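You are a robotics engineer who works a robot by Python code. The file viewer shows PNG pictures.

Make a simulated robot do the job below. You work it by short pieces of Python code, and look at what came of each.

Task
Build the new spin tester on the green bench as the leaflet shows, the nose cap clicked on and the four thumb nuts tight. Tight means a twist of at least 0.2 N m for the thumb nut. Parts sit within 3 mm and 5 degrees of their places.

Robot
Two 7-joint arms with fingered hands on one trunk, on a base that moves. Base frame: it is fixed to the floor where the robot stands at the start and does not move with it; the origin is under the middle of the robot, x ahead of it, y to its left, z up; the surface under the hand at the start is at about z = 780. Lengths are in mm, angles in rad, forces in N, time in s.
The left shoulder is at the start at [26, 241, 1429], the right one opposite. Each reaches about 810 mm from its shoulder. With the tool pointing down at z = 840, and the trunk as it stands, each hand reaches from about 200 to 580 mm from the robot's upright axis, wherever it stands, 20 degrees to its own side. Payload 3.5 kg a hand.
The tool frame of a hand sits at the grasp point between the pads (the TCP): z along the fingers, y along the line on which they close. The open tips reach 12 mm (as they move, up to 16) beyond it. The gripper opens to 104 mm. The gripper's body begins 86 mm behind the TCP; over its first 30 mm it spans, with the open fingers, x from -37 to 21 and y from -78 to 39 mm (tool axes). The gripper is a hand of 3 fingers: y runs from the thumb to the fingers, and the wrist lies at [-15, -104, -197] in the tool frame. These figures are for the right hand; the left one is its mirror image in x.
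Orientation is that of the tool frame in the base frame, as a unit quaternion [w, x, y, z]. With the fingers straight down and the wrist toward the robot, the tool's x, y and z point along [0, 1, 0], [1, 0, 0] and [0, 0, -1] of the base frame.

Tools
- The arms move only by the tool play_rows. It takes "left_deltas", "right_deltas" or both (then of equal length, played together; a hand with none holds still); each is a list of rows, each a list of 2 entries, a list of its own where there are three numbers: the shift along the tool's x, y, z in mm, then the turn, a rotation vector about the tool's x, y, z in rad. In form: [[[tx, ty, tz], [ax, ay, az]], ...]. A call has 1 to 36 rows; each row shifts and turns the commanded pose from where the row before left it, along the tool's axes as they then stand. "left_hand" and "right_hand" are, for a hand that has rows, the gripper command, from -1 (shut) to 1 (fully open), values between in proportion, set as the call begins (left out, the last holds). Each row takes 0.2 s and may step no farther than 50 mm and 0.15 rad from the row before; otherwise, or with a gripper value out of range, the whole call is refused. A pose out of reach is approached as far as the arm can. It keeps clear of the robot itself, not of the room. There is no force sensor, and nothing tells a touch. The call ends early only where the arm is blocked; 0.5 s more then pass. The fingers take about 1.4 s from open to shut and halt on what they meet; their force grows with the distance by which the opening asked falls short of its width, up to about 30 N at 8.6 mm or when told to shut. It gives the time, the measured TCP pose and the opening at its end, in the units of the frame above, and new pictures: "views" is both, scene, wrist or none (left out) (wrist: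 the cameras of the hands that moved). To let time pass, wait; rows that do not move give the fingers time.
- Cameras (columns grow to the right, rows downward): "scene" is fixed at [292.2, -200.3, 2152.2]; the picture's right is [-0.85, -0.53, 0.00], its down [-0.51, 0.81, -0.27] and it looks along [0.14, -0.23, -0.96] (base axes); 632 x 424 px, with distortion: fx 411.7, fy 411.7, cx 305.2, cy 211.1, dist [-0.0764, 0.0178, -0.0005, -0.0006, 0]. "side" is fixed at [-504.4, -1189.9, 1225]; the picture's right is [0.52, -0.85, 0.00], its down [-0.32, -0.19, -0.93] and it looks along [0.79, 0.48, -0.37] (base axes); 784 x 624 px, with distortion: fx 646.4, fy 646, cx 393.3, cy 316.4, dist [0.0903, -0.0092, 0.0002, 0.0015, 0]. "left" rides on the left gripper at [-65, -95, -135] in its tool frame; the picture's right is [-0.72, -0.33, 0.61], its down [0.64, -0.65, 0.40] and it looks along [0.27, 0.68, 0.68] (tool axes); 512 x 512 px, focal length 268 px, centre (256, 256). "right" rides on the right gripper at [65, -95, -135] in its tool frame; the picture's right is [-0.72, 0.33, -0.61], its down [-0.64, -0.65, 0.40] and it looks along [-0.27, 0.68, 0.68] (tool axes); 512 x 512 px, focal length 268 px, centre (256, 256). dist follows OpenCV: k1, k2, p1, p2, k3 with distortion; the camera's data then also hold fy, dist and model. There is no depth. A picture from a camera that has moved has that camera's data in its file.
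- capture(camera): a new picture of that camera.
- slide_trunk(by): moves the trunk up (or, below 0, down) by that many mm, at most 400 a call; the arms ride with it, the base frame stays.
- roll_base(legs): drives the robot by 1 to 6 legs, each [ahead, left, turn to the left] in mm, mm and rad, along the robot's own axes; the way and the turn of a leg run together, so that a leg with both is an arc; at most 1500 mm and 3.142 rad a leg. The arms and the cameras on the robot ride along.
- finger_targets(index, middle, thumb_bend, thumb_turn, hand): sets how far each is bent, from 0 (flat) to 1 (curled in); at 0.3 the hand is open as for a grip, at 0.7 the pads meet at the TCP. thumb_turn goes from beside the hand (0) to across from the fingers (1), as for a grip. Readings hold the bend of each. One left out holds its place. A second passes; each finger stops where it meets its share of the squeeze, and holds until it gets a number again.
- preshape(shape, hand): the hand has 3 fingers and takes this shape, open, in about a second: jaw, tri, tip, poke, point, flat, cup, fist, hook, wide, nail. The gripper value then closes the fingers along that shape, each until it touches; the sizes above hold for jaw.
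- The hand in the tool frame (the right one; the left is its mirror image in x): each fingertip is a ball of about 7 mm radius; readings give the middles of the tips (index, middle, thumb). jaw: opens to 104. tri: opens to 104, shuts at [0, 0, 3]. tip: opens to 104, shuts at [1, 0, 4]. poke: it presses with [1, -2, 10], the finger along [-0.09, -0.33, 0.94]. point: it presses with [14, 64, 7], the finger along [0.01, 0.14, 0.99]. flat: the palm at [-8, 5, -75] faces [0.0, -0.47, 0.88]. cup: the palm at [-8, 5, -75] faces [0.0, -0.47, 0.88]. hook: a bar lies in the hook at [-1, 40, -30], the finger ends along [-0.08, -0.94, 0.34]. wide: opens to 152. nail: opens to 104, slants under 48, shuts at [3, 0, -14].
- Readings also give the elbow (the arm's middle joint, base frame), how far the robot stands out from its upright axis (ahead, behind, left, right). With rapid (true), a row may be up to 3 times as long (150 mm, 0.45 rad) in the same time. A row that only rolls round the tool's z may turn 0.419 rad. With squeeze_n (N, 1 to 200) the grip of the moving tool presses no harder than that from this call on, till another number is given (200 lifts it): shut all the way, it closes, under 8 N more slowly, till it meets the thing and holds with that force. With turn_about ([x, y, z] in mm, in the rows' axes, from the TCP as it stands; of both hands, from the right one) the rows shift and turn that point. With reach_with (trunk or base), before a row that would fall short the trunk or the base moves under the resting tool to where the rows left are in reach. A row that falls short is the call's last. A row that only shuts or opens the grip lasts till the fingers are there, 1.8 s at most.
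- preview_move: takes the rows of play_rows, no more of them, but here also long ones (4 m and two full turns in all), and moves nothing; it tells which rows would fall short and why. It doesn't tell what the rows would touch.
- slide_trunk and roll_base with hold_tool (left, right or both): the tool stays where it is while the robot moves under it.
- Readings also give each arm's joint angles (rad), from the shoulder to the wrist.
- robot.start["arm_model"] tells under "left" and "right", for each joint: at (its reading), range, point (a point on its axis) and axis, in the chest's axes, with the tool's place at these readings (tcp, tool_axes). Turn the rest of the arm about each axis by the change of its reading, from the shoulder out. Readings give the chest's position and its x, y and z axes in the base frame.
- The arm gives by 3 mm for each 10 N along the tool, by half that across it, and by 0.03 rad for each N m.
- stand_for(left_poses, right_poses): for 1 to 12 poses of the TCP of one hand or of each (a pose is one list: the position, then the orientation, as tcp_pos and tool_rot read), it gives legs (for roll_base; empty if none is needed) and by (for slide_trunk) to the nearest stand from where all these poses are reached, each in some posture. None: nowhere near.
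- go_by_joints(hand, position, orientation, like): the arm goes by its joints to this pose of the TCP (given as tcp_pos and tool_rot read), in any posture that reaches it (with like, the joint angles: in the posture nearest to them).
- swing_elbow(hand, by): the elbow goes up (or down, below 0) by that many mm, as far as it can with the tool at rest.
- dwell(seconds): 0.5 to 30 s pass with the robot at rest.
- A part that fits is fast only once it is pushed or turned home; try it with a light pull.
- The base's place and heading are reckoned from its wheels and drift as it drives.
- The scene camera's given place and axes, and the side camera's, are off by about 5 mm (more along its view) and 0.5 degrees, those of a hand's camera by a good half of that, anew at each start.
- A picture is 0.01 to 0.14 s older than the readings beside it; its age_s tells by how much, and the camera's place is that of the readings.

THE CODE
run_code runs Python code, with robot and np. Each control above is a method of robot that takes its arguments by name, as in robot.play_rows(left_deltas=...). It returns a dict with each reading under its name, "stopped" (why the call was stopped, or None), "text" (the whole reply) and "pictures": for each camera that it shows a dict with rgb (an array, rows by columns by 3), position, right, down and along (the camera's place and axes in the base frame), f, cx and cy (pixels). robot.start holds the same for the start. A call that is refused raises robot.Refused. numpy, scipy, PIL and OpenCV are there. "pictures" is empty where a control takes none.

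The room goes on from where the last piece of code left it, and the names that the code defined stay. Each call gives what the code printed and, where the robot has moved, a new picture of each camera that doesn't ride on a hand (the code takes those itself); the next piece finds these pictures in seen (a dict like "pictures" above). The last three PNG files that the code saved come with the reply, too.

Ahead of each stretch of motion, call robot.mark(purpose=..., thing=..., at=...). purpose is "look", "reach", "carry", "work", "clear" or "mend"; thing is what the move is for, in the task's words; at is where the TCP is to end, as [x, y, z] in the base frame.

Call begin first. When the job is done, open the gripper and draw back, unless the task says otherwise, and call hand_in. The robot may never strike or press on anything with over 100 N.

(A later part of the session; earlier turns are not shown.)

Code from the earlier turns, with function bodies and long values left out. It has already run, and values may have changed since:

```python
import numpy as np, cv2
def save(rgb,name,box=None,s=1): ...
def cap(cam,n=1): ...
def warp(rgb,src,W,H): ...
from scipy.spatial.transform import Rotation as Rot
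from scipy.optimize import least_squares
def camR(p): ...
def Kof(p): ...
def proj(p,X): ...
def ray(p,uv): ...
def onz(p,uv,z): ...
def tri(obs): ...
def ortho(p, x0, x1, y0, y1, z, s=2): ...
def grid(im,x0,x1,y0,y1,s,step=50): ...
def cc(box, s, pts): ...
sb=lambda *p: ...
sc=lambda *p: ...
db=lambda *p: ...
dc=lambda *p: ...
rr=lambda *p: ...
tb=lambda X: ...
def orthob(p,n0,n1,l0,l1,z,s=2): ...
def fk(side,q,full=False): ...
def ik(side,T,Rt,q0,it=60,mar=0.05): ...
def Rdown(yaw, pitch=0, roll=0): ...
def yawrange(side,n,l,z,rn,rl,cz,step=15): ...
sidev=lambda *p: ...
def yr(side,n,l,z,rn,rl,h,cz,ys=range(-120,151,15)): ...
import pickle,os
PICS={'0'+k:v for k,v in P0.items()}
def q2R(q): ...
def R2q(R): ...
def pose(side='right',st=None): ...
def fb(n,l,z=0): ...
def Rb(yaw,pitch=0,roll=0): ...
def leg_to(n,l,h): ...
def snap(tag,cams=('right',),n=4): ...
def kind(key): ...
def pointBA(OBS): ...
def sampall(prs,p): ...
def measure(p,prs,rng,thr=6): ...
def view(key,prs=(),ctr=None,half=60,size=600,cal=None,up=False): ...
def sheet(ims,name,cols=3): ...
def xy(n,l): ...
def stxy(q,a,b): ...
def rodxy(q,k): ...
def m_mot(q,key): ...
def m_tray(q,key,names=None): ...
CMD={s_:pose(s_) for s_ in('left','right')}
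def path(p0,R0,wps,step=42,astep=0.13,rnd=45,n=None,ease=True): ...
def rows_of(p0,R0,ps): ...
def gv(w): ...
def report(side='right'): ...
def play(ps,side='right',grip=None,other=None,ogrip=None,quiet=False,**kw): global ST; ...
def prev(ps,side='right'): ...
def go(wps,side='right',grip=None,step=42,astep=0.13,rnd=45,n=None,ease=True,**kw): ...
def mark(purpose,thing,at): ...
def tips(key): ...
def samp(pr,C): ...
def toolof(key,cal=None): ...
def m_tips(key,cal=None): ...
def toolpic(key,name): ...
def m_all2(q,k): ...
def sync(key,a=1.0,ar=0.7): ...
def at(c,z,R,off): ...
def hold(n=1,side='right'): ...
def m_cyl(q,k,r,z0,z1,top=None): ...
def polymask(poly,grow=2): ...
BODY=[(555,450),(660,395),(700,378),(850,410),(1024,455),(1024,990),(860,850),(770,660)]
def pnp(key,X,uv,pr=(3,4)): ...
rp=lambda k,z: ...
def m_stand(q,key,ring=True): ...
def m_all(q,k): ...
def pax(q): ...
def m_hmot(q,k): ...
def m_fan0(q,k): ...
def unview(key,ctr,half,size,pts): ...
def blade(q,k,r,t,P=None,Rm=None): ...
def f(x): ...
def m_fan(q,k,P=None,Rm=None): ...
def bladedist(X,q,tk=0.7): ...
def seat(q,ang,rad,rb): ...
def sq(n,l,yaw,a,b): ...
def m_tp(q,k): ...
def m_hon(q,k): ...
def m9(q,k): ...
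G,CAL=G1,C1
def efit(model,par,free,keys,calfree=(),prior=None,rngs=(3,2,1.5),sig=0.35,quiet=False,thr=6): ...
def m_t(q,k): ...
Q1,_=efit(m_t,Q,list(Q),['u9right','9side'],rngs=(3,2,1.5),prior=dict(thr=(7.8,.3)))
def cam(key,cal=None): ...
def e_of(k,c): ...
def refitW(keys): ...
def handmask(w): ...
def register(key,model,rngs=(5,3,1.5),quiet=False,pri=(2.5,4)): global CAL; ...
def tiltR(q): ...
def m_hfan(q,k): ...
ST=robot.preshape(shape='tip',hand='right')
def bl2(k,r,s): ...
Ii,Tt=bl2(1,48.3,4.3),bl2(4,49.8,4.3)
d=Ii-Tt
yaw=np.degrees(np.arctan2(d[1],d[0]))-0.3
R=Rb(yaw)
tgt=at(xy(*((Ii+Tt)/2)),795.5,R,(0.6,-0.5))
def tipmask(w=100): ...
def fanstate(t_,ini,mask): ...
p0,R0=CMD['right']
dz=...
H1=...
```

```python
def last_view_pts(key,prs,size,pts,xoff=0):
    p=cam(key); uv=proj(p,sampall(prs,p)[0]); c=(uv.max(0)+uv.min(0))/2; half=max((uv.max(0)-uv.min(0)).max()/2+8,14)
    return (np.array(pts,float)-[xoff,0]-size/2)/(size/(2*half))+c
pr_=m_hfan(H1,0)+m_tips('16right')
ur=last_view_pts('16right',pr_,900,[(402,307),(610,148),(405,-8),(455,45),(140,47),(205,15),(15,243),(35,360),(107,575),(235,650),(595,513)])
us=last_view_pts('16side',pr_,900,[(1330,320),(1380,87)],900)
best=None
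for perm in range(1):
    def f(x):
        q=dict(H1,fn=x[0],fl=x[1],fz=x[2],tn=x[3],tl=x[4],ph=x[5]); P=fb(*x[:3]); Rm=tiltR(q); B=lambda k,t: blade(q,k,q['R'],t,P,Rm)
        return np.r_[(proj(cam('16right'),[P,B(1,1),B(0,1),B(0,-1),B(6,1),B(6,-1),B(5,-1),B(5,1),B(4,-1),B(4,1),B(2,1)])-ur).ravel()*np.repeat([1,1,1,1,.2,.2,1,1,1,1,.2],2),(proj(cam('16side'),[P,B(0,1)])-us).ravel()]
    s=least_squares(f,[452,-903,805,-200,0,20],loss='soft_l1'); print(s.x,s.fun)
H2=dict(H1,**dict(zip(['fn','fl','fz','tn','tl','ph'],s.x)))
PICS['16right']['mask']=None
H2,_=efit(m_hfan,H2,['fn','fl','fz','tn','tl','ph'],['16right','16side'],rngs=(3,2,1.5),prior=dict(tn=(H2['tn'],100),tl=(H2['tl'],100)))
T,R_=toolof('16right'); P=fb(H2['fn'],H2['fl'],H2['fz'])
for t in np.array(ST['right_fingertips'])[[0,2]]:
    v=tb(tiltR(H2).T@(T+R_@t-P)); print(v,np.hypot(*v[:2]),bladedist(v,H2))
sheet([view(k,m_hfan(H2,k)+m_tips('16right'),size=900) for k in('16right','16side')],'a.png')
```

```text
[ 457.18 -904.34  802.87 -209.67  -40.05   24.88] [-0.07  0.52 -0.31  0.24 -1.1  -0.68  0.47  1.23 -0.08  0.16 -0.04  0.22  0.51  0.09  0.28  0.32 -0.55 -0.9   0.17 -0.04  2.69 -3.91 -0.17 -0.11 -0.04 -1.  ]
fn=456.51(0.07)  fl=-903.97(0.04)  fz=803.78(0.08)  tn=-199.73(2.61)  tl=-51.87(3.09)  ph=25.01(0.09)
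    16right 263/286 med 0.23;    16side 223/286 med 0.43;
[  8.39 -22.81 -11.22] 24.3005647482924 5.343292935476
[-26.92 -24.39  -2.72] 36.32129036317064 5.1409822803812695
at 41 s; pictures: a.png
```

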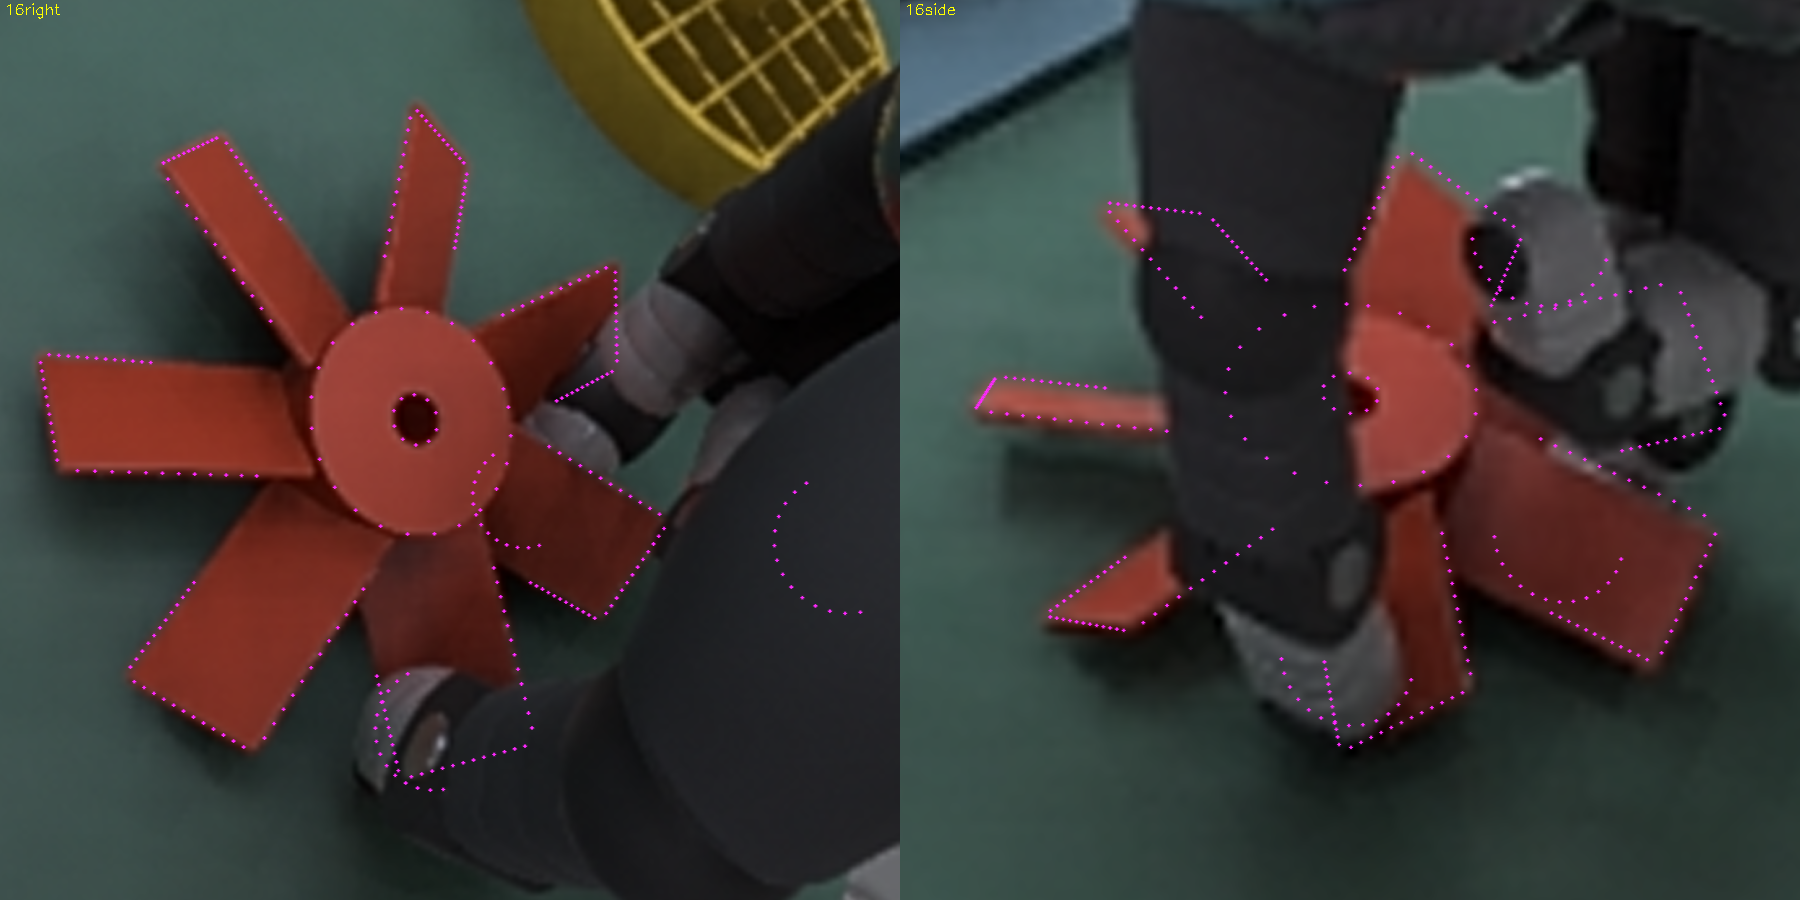

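```python
print(ST['right_width'],ST['right_fingertips'],ST['right_bend'])
ST=robot.dwell(seconds=1.5); report(); print(ST['right_fingertips'],ST['right_bend'])
snap('17',('right','side')); CAL['e_17right']=CAL['e_16right'].copy()
register('17right',lambda q,k:m_tp(q,k)+m_hon(q,k)+m_stand(q,k,False))
H3,_=efit(m_hfan,H2,['fn','fl','fz','tn','tl','ph'],['17right','17side'],rngs=(3,2,1.5),prior=dict(tn=(H2['tn'],100),tl=(H2['tl'],100)))
sheet([view(k,ctr=(240,300),half=90,size=900) for k in('16right','17right')],'a.png')
import shutil; print(shutil.which('gcc'),shutil.which('cc'),os.cpu_count())
```

```text
31.5 [[1.3, 17.1, 3.5], [-8.8, -3.9, -49.9], [-0.3, -19.2, 2.3]] [0.62, 0.95, 0.59, 1.0]
right t=42.8 at [ 451.   -925.01  794.2 ] yaw 0.1 meas-cmd [ 0.89  2.34 -1.3 ] rot [-2.77 -0.57 -8.86] w=22.2 q=[-0.522, 0.023, 1.663, 1.562, 1.196, -1.335, -1.129] chest z 1240.4 stopped=None
[[0.2, 16.4, 3.3], [-9.2, -2.0, -59.2], [0.1, -17.2, 2.7]] [0.64, 1.0, 0.62, 1.0]

    17right 186/356 med 0.15;
e [ 0.7   0.81 -0.02  1.36  1.63 -0.14] tcp [ 449.83 -927.44  798.06]
fn=455.92(0.09)  fl=-904.59(0.05)  fz=807.05(0.11)  tn=-270.48(3.87)  tl=-107.63(4.29)  ph=26.22(0.11)
    17right 187/286 med 0.37;    17side 200/286 med 0.60;
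None None 2
at 43 s; pictures: scene, side, a.png
```

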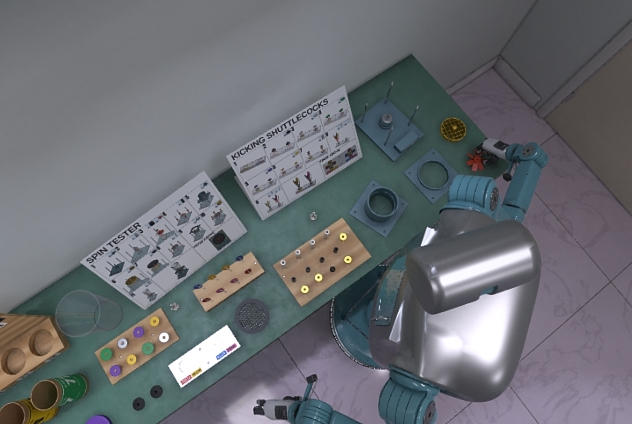

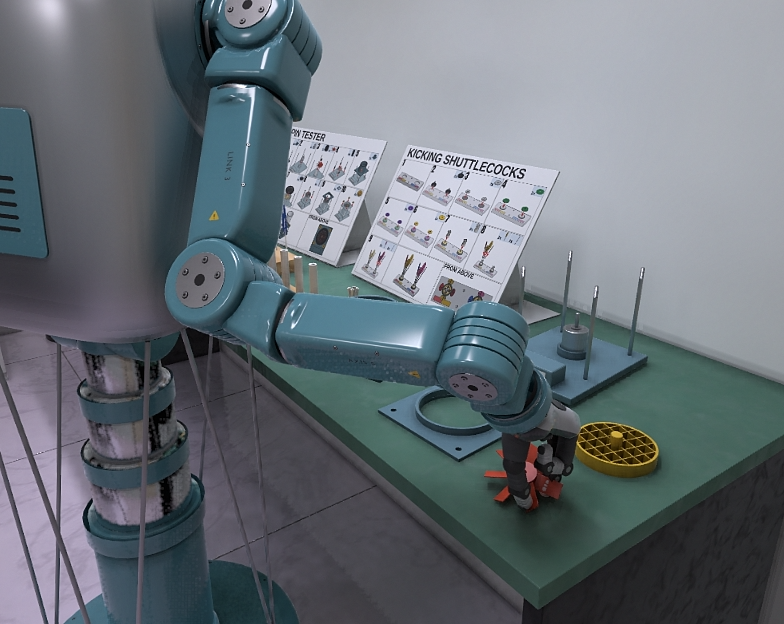

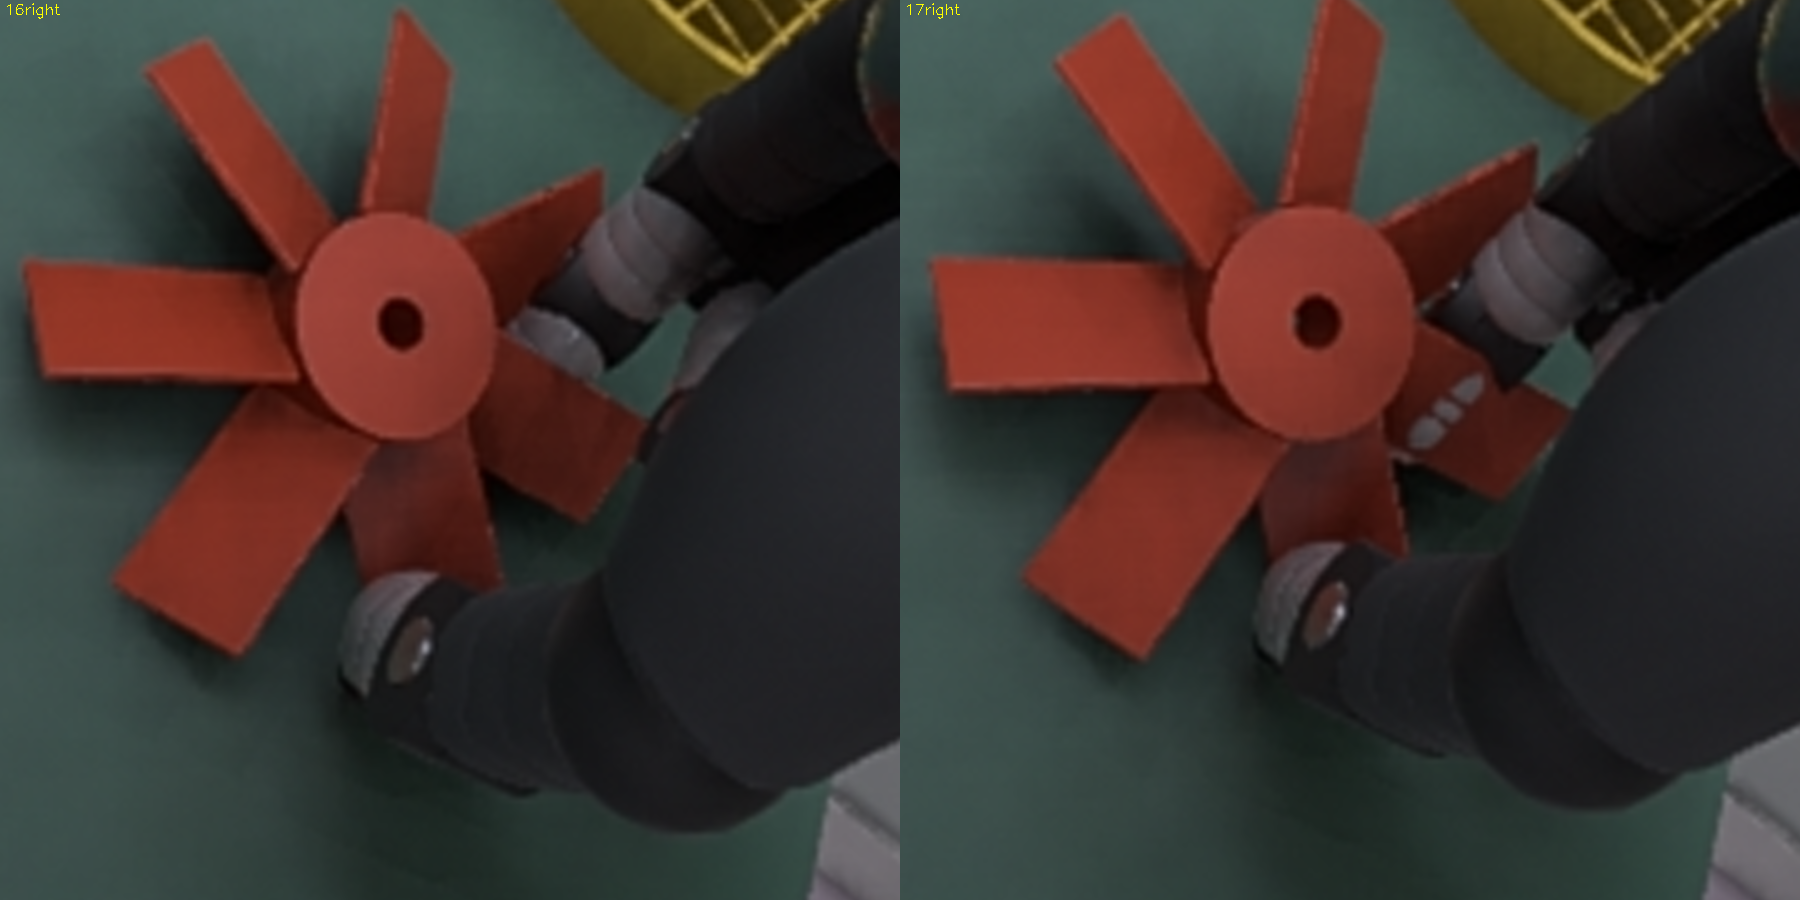

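```python
mark('mend','fan',CMD['right'][0])
play(hold(1),grip=1); print(ST['right_fingertips'])
snap('18',('right','side','scene'))
sheet([view('18right',ctr=(230,290),half=130,size=900),view('18side',ctr=fb(455,-910,800),half=70,size=900)],'a.png')
```

```text
right t=47.9 at [ 451.66 -926.58  793.  ] yaw 0.3 meas-cmd [ 1.55  0.78 -2.5 ] rot [-1.1  -1.67 -6.08] w=96.3 q=[-0.52, 0.023, 1.663, 1.559, 1.196, -1.333, -1.136] chest z 1240.4 stopped=None
[[0.9, 56.7, 2.9], [-8.6, -3.9, -48.1], [-0.7, -59.5, 1.8]]
at 48 s; pictures: scene, side, a.png
```

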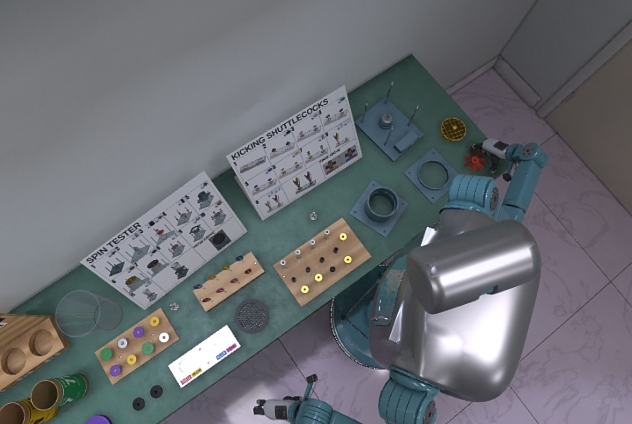

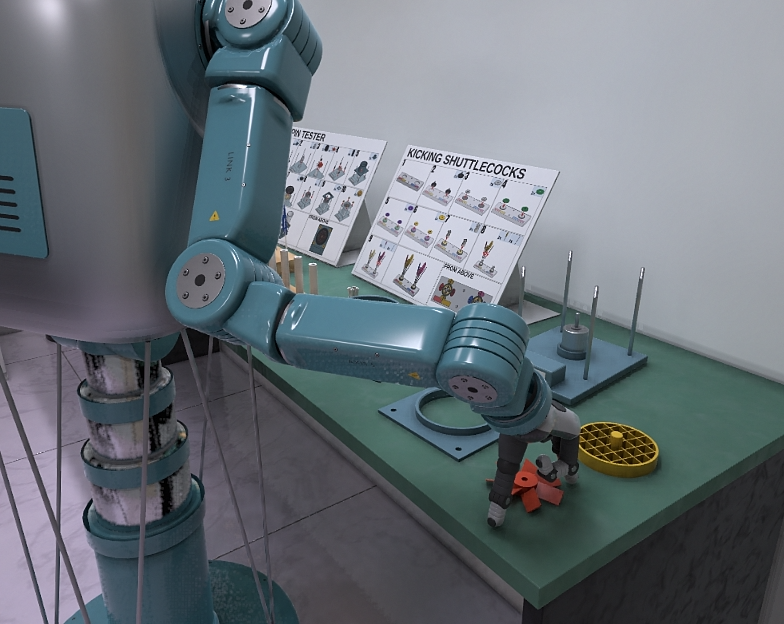

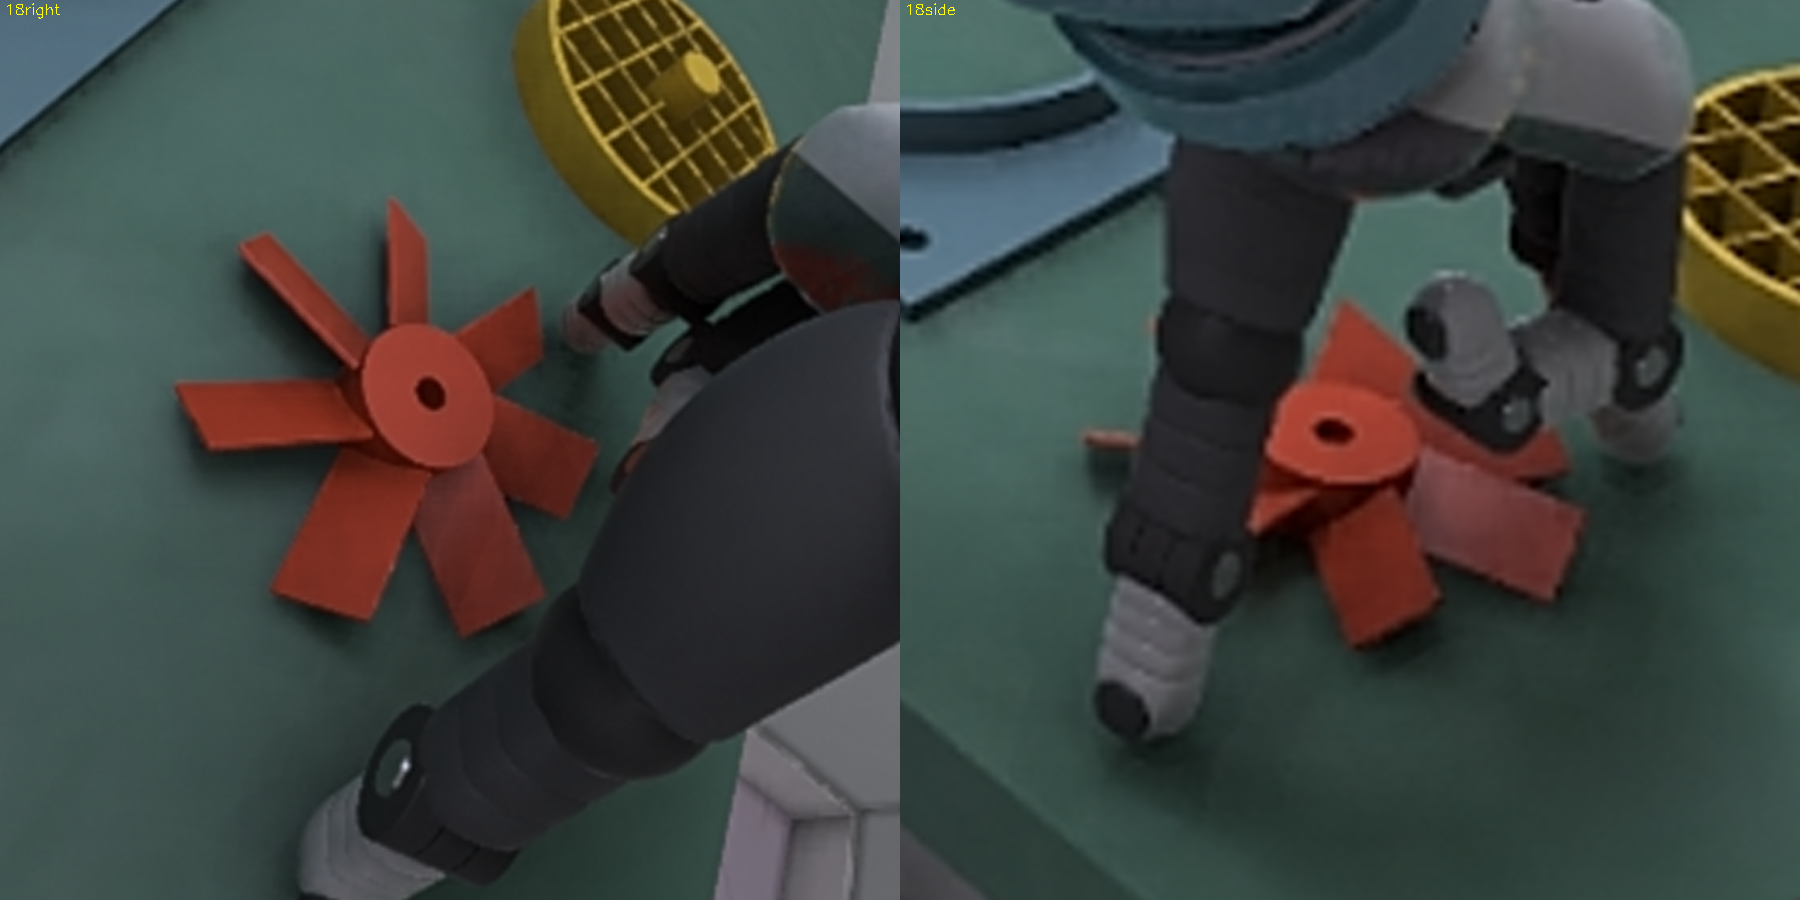

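```python
ur=unview('18right',(230,290),130,900,[(430,393),(392,200),(535,288),(597,440),(545,595),(370,620)])
PICS['18right']['mask']=tipmask(); CAL['e_18right']=CAL['e_15right'].copy()
register('18right',lambda q,k:m_tp(q,k)+m_hon(q,k)+m_stand(q,k,False))
c0=tb(onz(cam('18right'),ur[0],797.2)); v=tb(onz(cam('18right'),ur[1],795.6))-c0
H1=dict(H1,fn=c0[0],fl=c0[1],fz=797.2,tn=0,tl=0,ph=np.degrees(np.arctan2(v[1],v[0]))-9.8); print(c0,H1['ph'])
H1=fanstate('18',H1,tipmask())
G.update({k:H1[k] for k in('fn','fl','ph')})
# finger joints seen in the side camera, in the plane of each finger's side
def intool(key,tk,uv,x):
    T,R=toolof(tk); p=cam(key); o=R.T@(p['position']-T); d=R.T@ray(p,uv)[0]; return o+d*(x-o[0])/d[0]
print('thumb pin w96',intool('18side','18right',unview('18side',fb(455,-910,800),70,900,[(1224-900,572)])[0],-9.5))
pr_=m_tips('9right'); 
print('thumb pin w44',intool('9side','9right',unview('9side',fb(456,-917,815),1,2,[(1,1)])[0]*0+last_view_pts('9side',m_t(Q1,'9side'),800,[(862-800,357)])[0],-9.5))
```

```text
18right 173/356 med 0.16;
e [0.34 0.29 0.46 0.23 1.14 0.44] tcp [ 449.99 -927.65  796.73]
[ 459.5  -902.33  797.2 ] 30.372075572309765

    18right 173/356 med 0.17;
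e [0.34 0.29 0.46 0.22 1.15 0.43] tcp [ 449.99 -927.65  796.73]
fn=459.49(0.06)  fl=-902.43(0.04)  fz=797.17(0.08)  tn=-1.12(2.10)  tl=9.72(2.26)  ph=31.14(0.07)
    18right 283/286 med 0.14;    18side 229/286 med 0.22;
r,s,z [52.56 -6.09 -3.42]
r,s,z [71.18 19.68 -2.15]
thumb pin w96 [ -9.5  -54.85 -23.  ]
thumb pin w44 [ -9.5  -37.08 -19.47]
at 48 s; pictures: a.png
```

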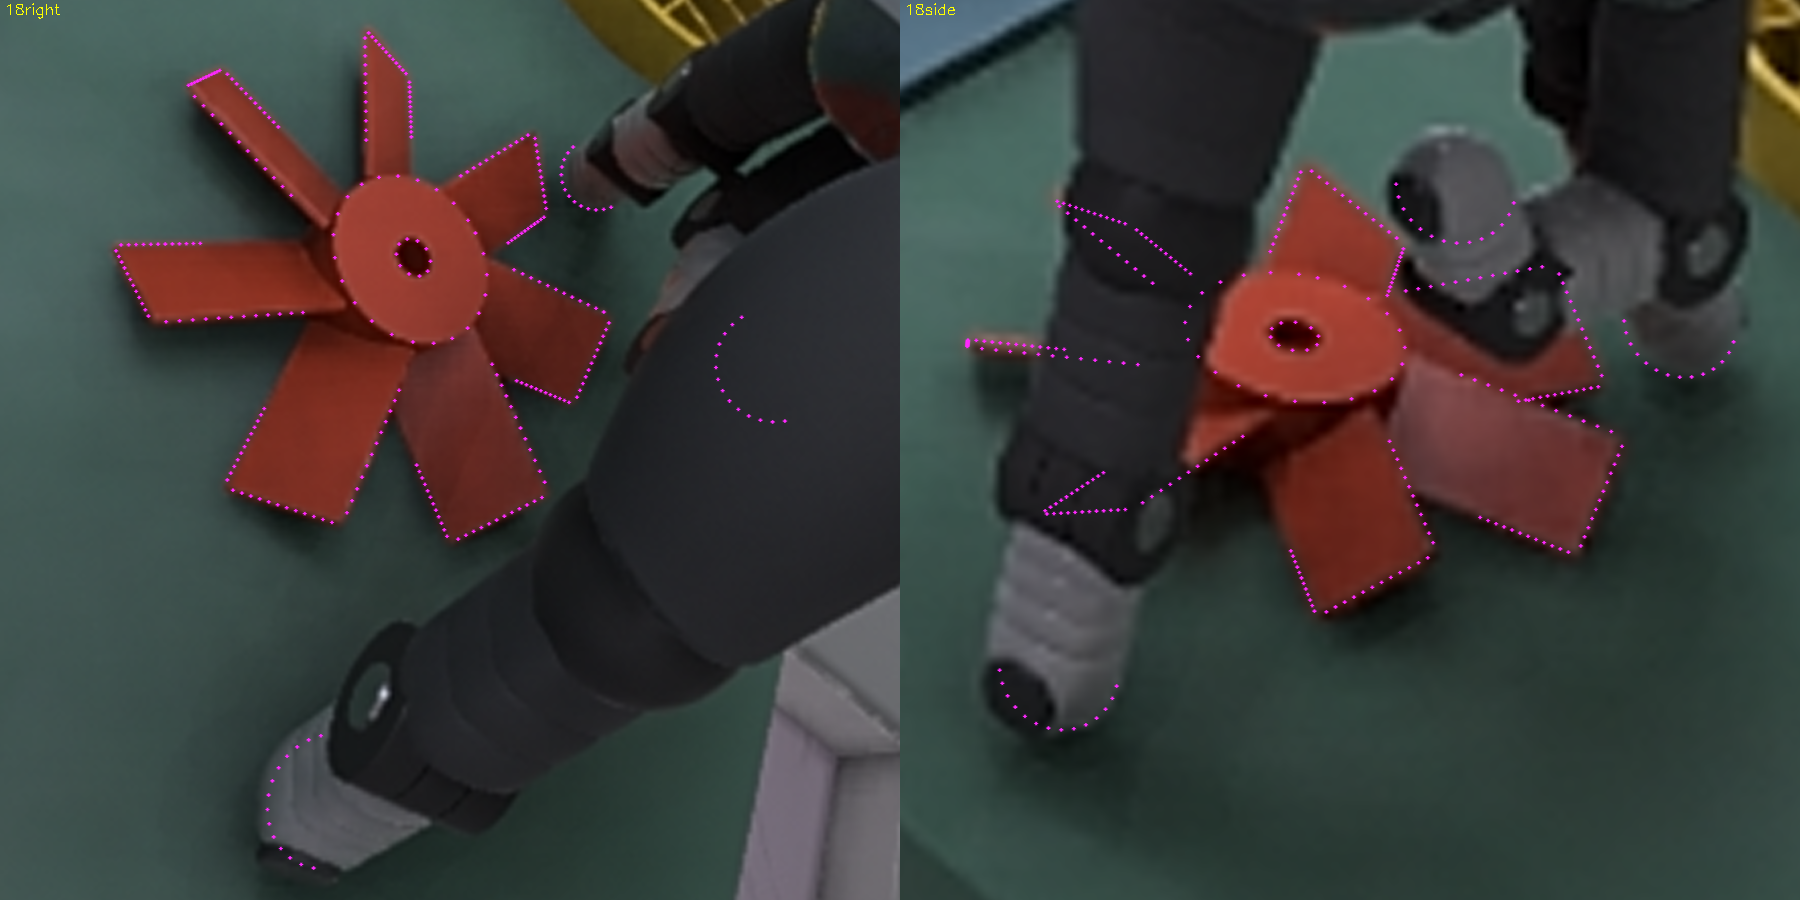

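```python
def gapseat(a0,rb,zc,slant,ydir):
    best=None
    for a in np.radians(np.arange(a0-8,a0+8.1,0.5)):
        for r in np.arange(42,20,-0.25):
            X=np.array([r*np.cos(a),r*np.sin(a),zc]); u=np.array([np.sin(slant)*np.cos(ydir),np.sin(slant)*np.sin(ydir),np.cos(slant)])
            if min(bladedist(X+u*t,G) for t in(0,3,6))<rb: break
        if best is None or r<best[0]: best=(r,np.degrees(a))
    return best
a1=G['ph']-180/7; a2=a1+3*360/7
si=gapseat(a1,6.8,-6.2,np.radians(25),np.radians(a1-13)); st_=gapseat(a2,8,-5,np.radians(18),np.radians(a2+13)); print(si,st_)
pol=lambda s: np.array([G['fn'],G['fl']])+s[0]*np.array([np.cos(np.radians(s[1])),np.sin(np.radians(s[1]))])
Ii,Tt=pol(si),pol(st_); d=Ii-Tt; yaw=np.degrees(np.arctan2(d[1],d[0]))-0.7; print(Ii,Tt,yaw,np.linalg.norm(d))
R=Rb(yaw); tgt=at(xy(*((Ii+Tt)/2)),795.0,R,(0.4,-1))
sync('18right',1,0.5); p0,R0=CMD['right']
mark('mend','fan',tgt)
play([(p0+fb(8,6,2),Rb(yaw/4)),((p0+tgt)/2+fb(4,4,2),Rb(yaw*.6)),(tgt+[0,0,1.5],R),(tgt,R)],quiet=True)
play(hold(1),grip=gv(66)); print(ST['right_fingertips'])
snap('19',('right','side'))
def tipsinfan(t_,H):
    T,R_=toolof(t_+'right'); P=fb(H['fn'],H['fl'],H['fz'])
    for t in np.array(PICS[t_+'right']['st']['right_fingertips'])[[0,2]]:
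        v=tb(tiltR(H).T@(T+R_@t-P)); print('r %.1f ang %.1f z %.1f dist %.1f'%(np.hypot(*v[:2]),np.degrees(np.arctan2(v[1],v[0])),v[2],bladedist(v,H)))
M66=polymask([(400,750),(420,705),(530,660),(545,600),(575,550),(575,535),(515,550),(500,520),(550,465),(555,450)]+BODY+[(590,775),(490,798),(410,775)])
H1=fanstate('19',H1,M66); tipsinfan('19',H1)
```

```text
(np.float64(31.25), np.float64(6.430388622430414)) (np.float64(33.25), np.float64(161.2161029081447))
[ 490.54 -898.93] [ 428.01 -891.73] -7.274100547727012 62.94639024368902
right t=50.9 at [ 462.04 -894.92  791.1 ] yaw -7.3 meas-cmd [ 1.82  0.94 -3.9 ] rot [-2.42 -3.18 -0.43] w=62.8 q=[-0.384, -0.089, 1.712, 1.754, 1.03, -1.346, -0.981] chest z 1240.2 stopped=None
[[0.2, 40.9, 3.3], [-9.9, -4.1, -47.6], [0.7, -38.3, 4.2]]

    19right 174/356 med 0.15;
e [ 1.55 -1.12  0.59  0.41  2.76  0.38] tcp [ 460.41 -894.97  795.87]
fn=460.18(0.07)  fl=-902.04(0.05)  fz=797.20(0.07)  tn=-0.62(2.25)  tl=2.48(2.86)  ph=28.88(0.10)
    19right 149/286 med 0.18;    19side 263/286 med 0.18;
r,s,z [36.87 17.69 -4.7 ]
r,s,z [ 36.94 -14.57  -5.46]
r 40.9 ang 3.1 z -4.7 dist 10.4
r 39.7 ang 161.6 z -5.4 dist 8.5
at 51 s; pictures: scene, side, a.png
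```

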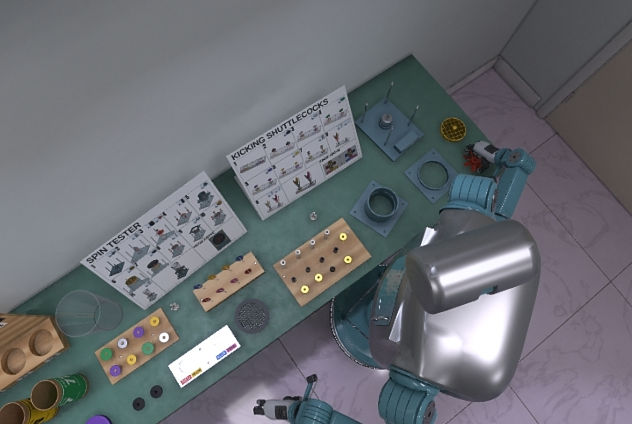

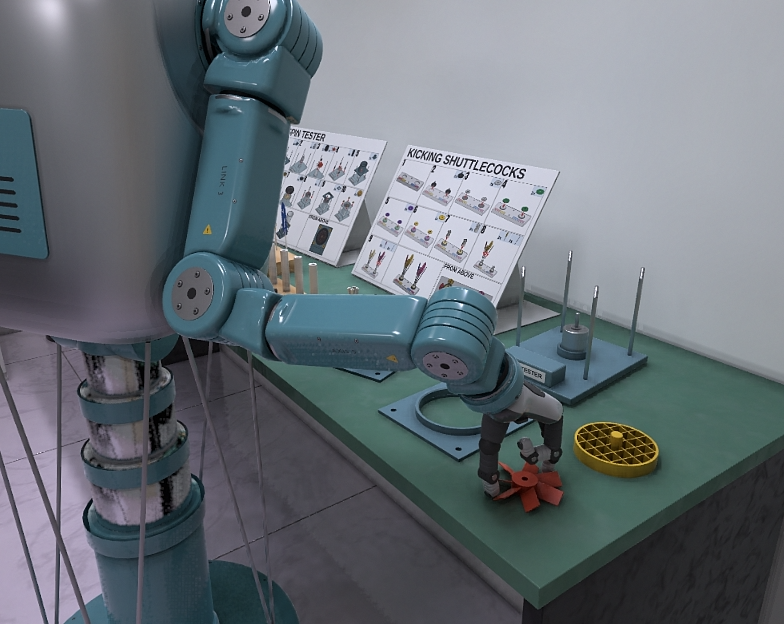

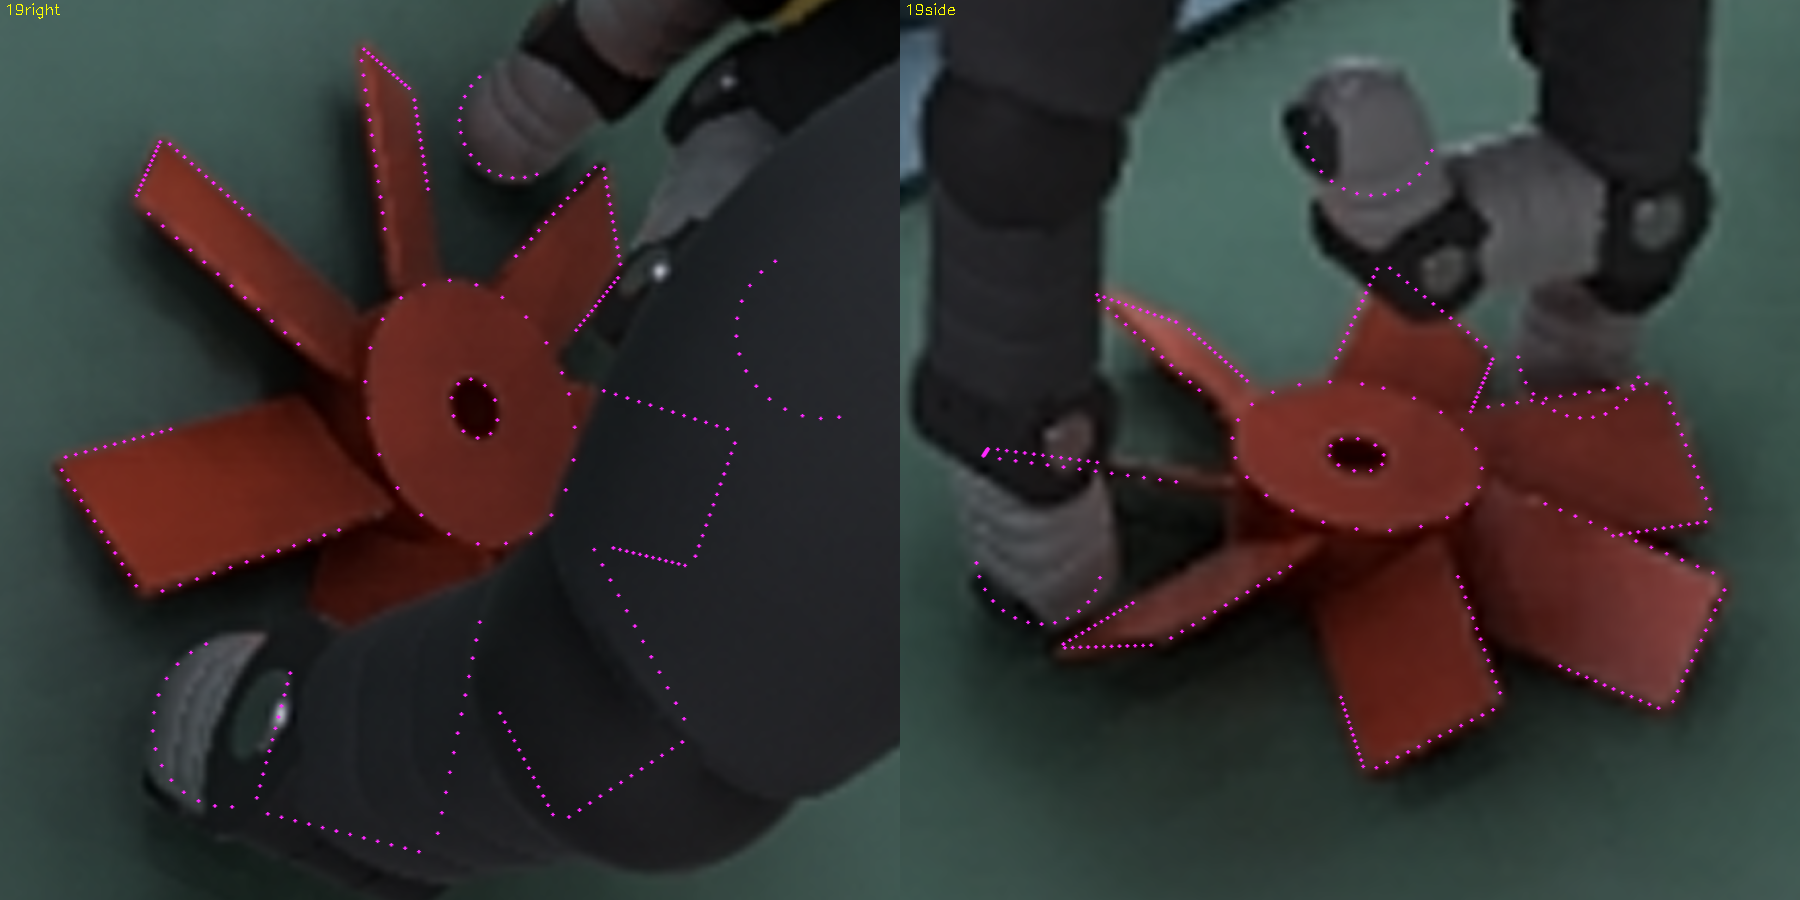

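```python
p0,R0=CMD['right']; R1=R0@Rot.from_rotvec([0.022,0,0]).as_matrix()
play([(p0+[0,0,-0.5],R1)],grip=gv(40),squeeze_n=2.5,quiet=True)
play(hold(1),grip=-1); print(ST['right_fingertips'])
snap('20',('right','side'),2)
M44=polymask([(418,700),(440,675),(535,660),(560,590),(575,555),(540,565),(490,565),(485,545),(515,500),(555,450)]+BODY+[(580,772),(490,766),(420,725)])
H1=fanstate('20',H1,M44); tipsinfan('20',H1)
```

```text
right t=52.5 at [ 462.92 -895.2   793.  ] yaw -7.3 meas-cmd [ 2.7   0.65 -1.5 ] rot [ -1.13 -13.03  -0.43] w=39.9 q=[-0.346, -0.073, 1.747, 1.754, 0.988, -1.389, -0.991] chest z 1240.6 stopped=None
[[0.3, 27.4, 4.4], [-8.9, -3.7, -52.0], [0.1, -26.9, 3.2]]

    20right 168/356 med 0.15;
e [ 0.84 -0.18  0.74  0.85  3.59  0.52] tcp [ 461.83 -895.51  796.71]
fn=463.28(0.07)  fl=-902.20(0.05)  fz=797.40(0.07)  tn=24.53(2.31)  tl=12.43(2.72)  ph=28.81(0.10)
    20right 137/286 med 0.22;    20side 273/286 med 0.16;
r,s,z [22.35 13.22 -5.44]
r,s,z [ 27.58 -11.63  -3.54]
r 26.1 ang 8.1 z -4.8 dist 5.4
r 29.9 ang 160.1 z -4.1 dist 6.9
at 53 s; pictures: scene, side, a.png
```

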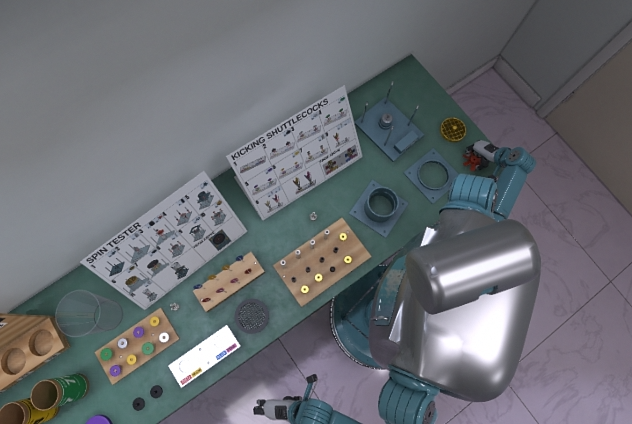

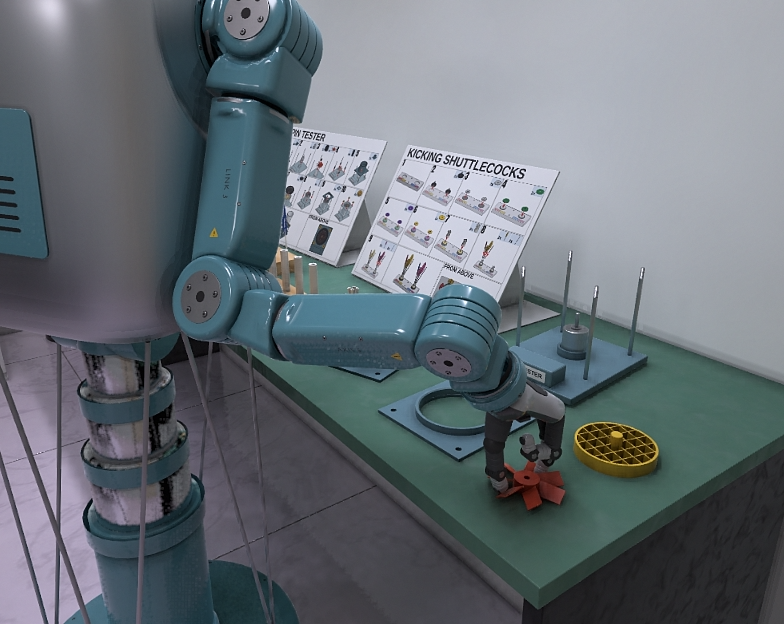

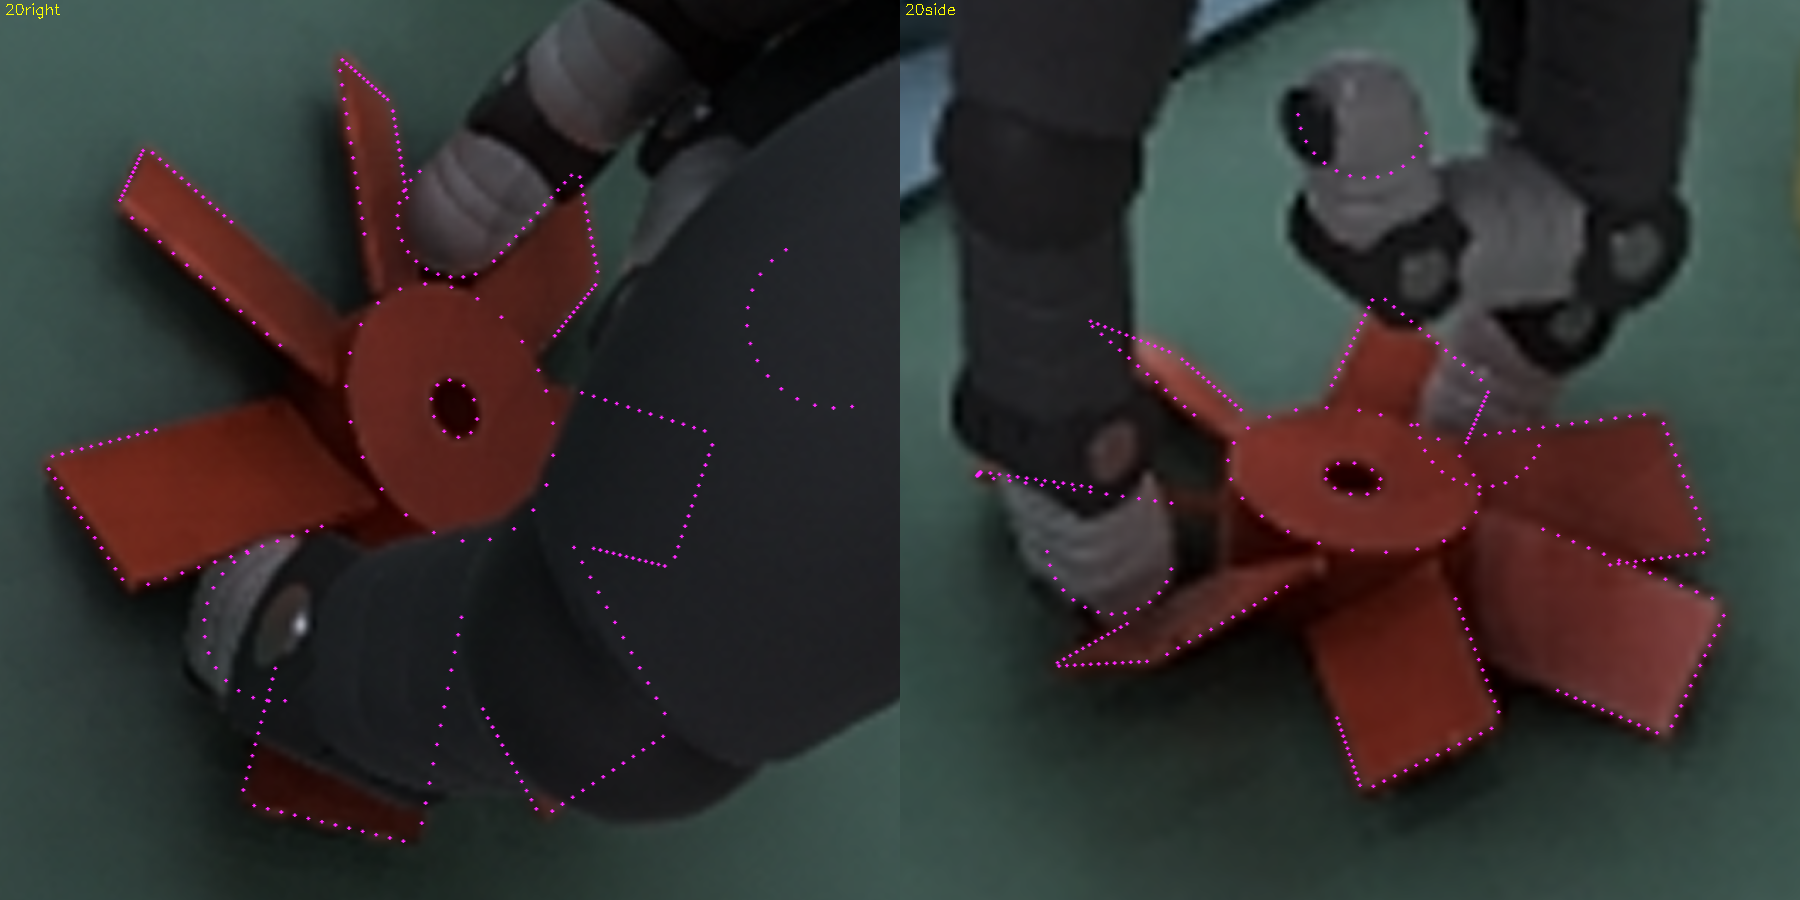

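```python
p0,R0=CMD['right']
mark('carry','fan',np.r_[stxy(G,0,0),855])
play([(p0+[0,0,z],R0) for z in(5,12,20)]); print(ST['right_fingertips'])
snap('21',('right','side'),2)
H1=fanstate('21',dict(H1,fz=H1['fz']+17),M44); tipsinfan('21',H1)
```

```text
right t=53.5 at [ 461.56 -896.09  810.7 ] yaw -7.1 meas-cmd [ 1.34 -0.24 -3.8 ] rot [-0.64 -5.84  2.31] w=40.0 q=[-0.302, -0.054, 1.822, 1.803, 0.951, -1.492, -0.988] chest z 1239.9 stopped=None
[[0.6, 26.1, 2.8], [-8.9, -3.7, -52.0], [0.1, -26.9, 3.2]]

    21right 185/356 med 0.14;
e [ 1.03 -0.25 -0.29  0.54  3.19  0.79] tcp [ 459.4  -896.81  814.34]
fn=460.76(0.07)  fl=-903.71(0.06)  fz=815.31(0.08)  tn=43.92(2.41)  tl=11.58(2.84)  ph=28.48(0.11)
    21right 133/286 med 0.20;    21side 265/286 med 0.33;
r,s,z [20.95 13.51 -4.3 ]
r,s,z [ 27.57 -11.67  -3.62]
r 25.1 ang 9.9 z -3.2 dist 6.1
r 29.8 ang 159.6 z -4.7 dist 6.8
at 54 s; pictures: scene, side, a.png
```

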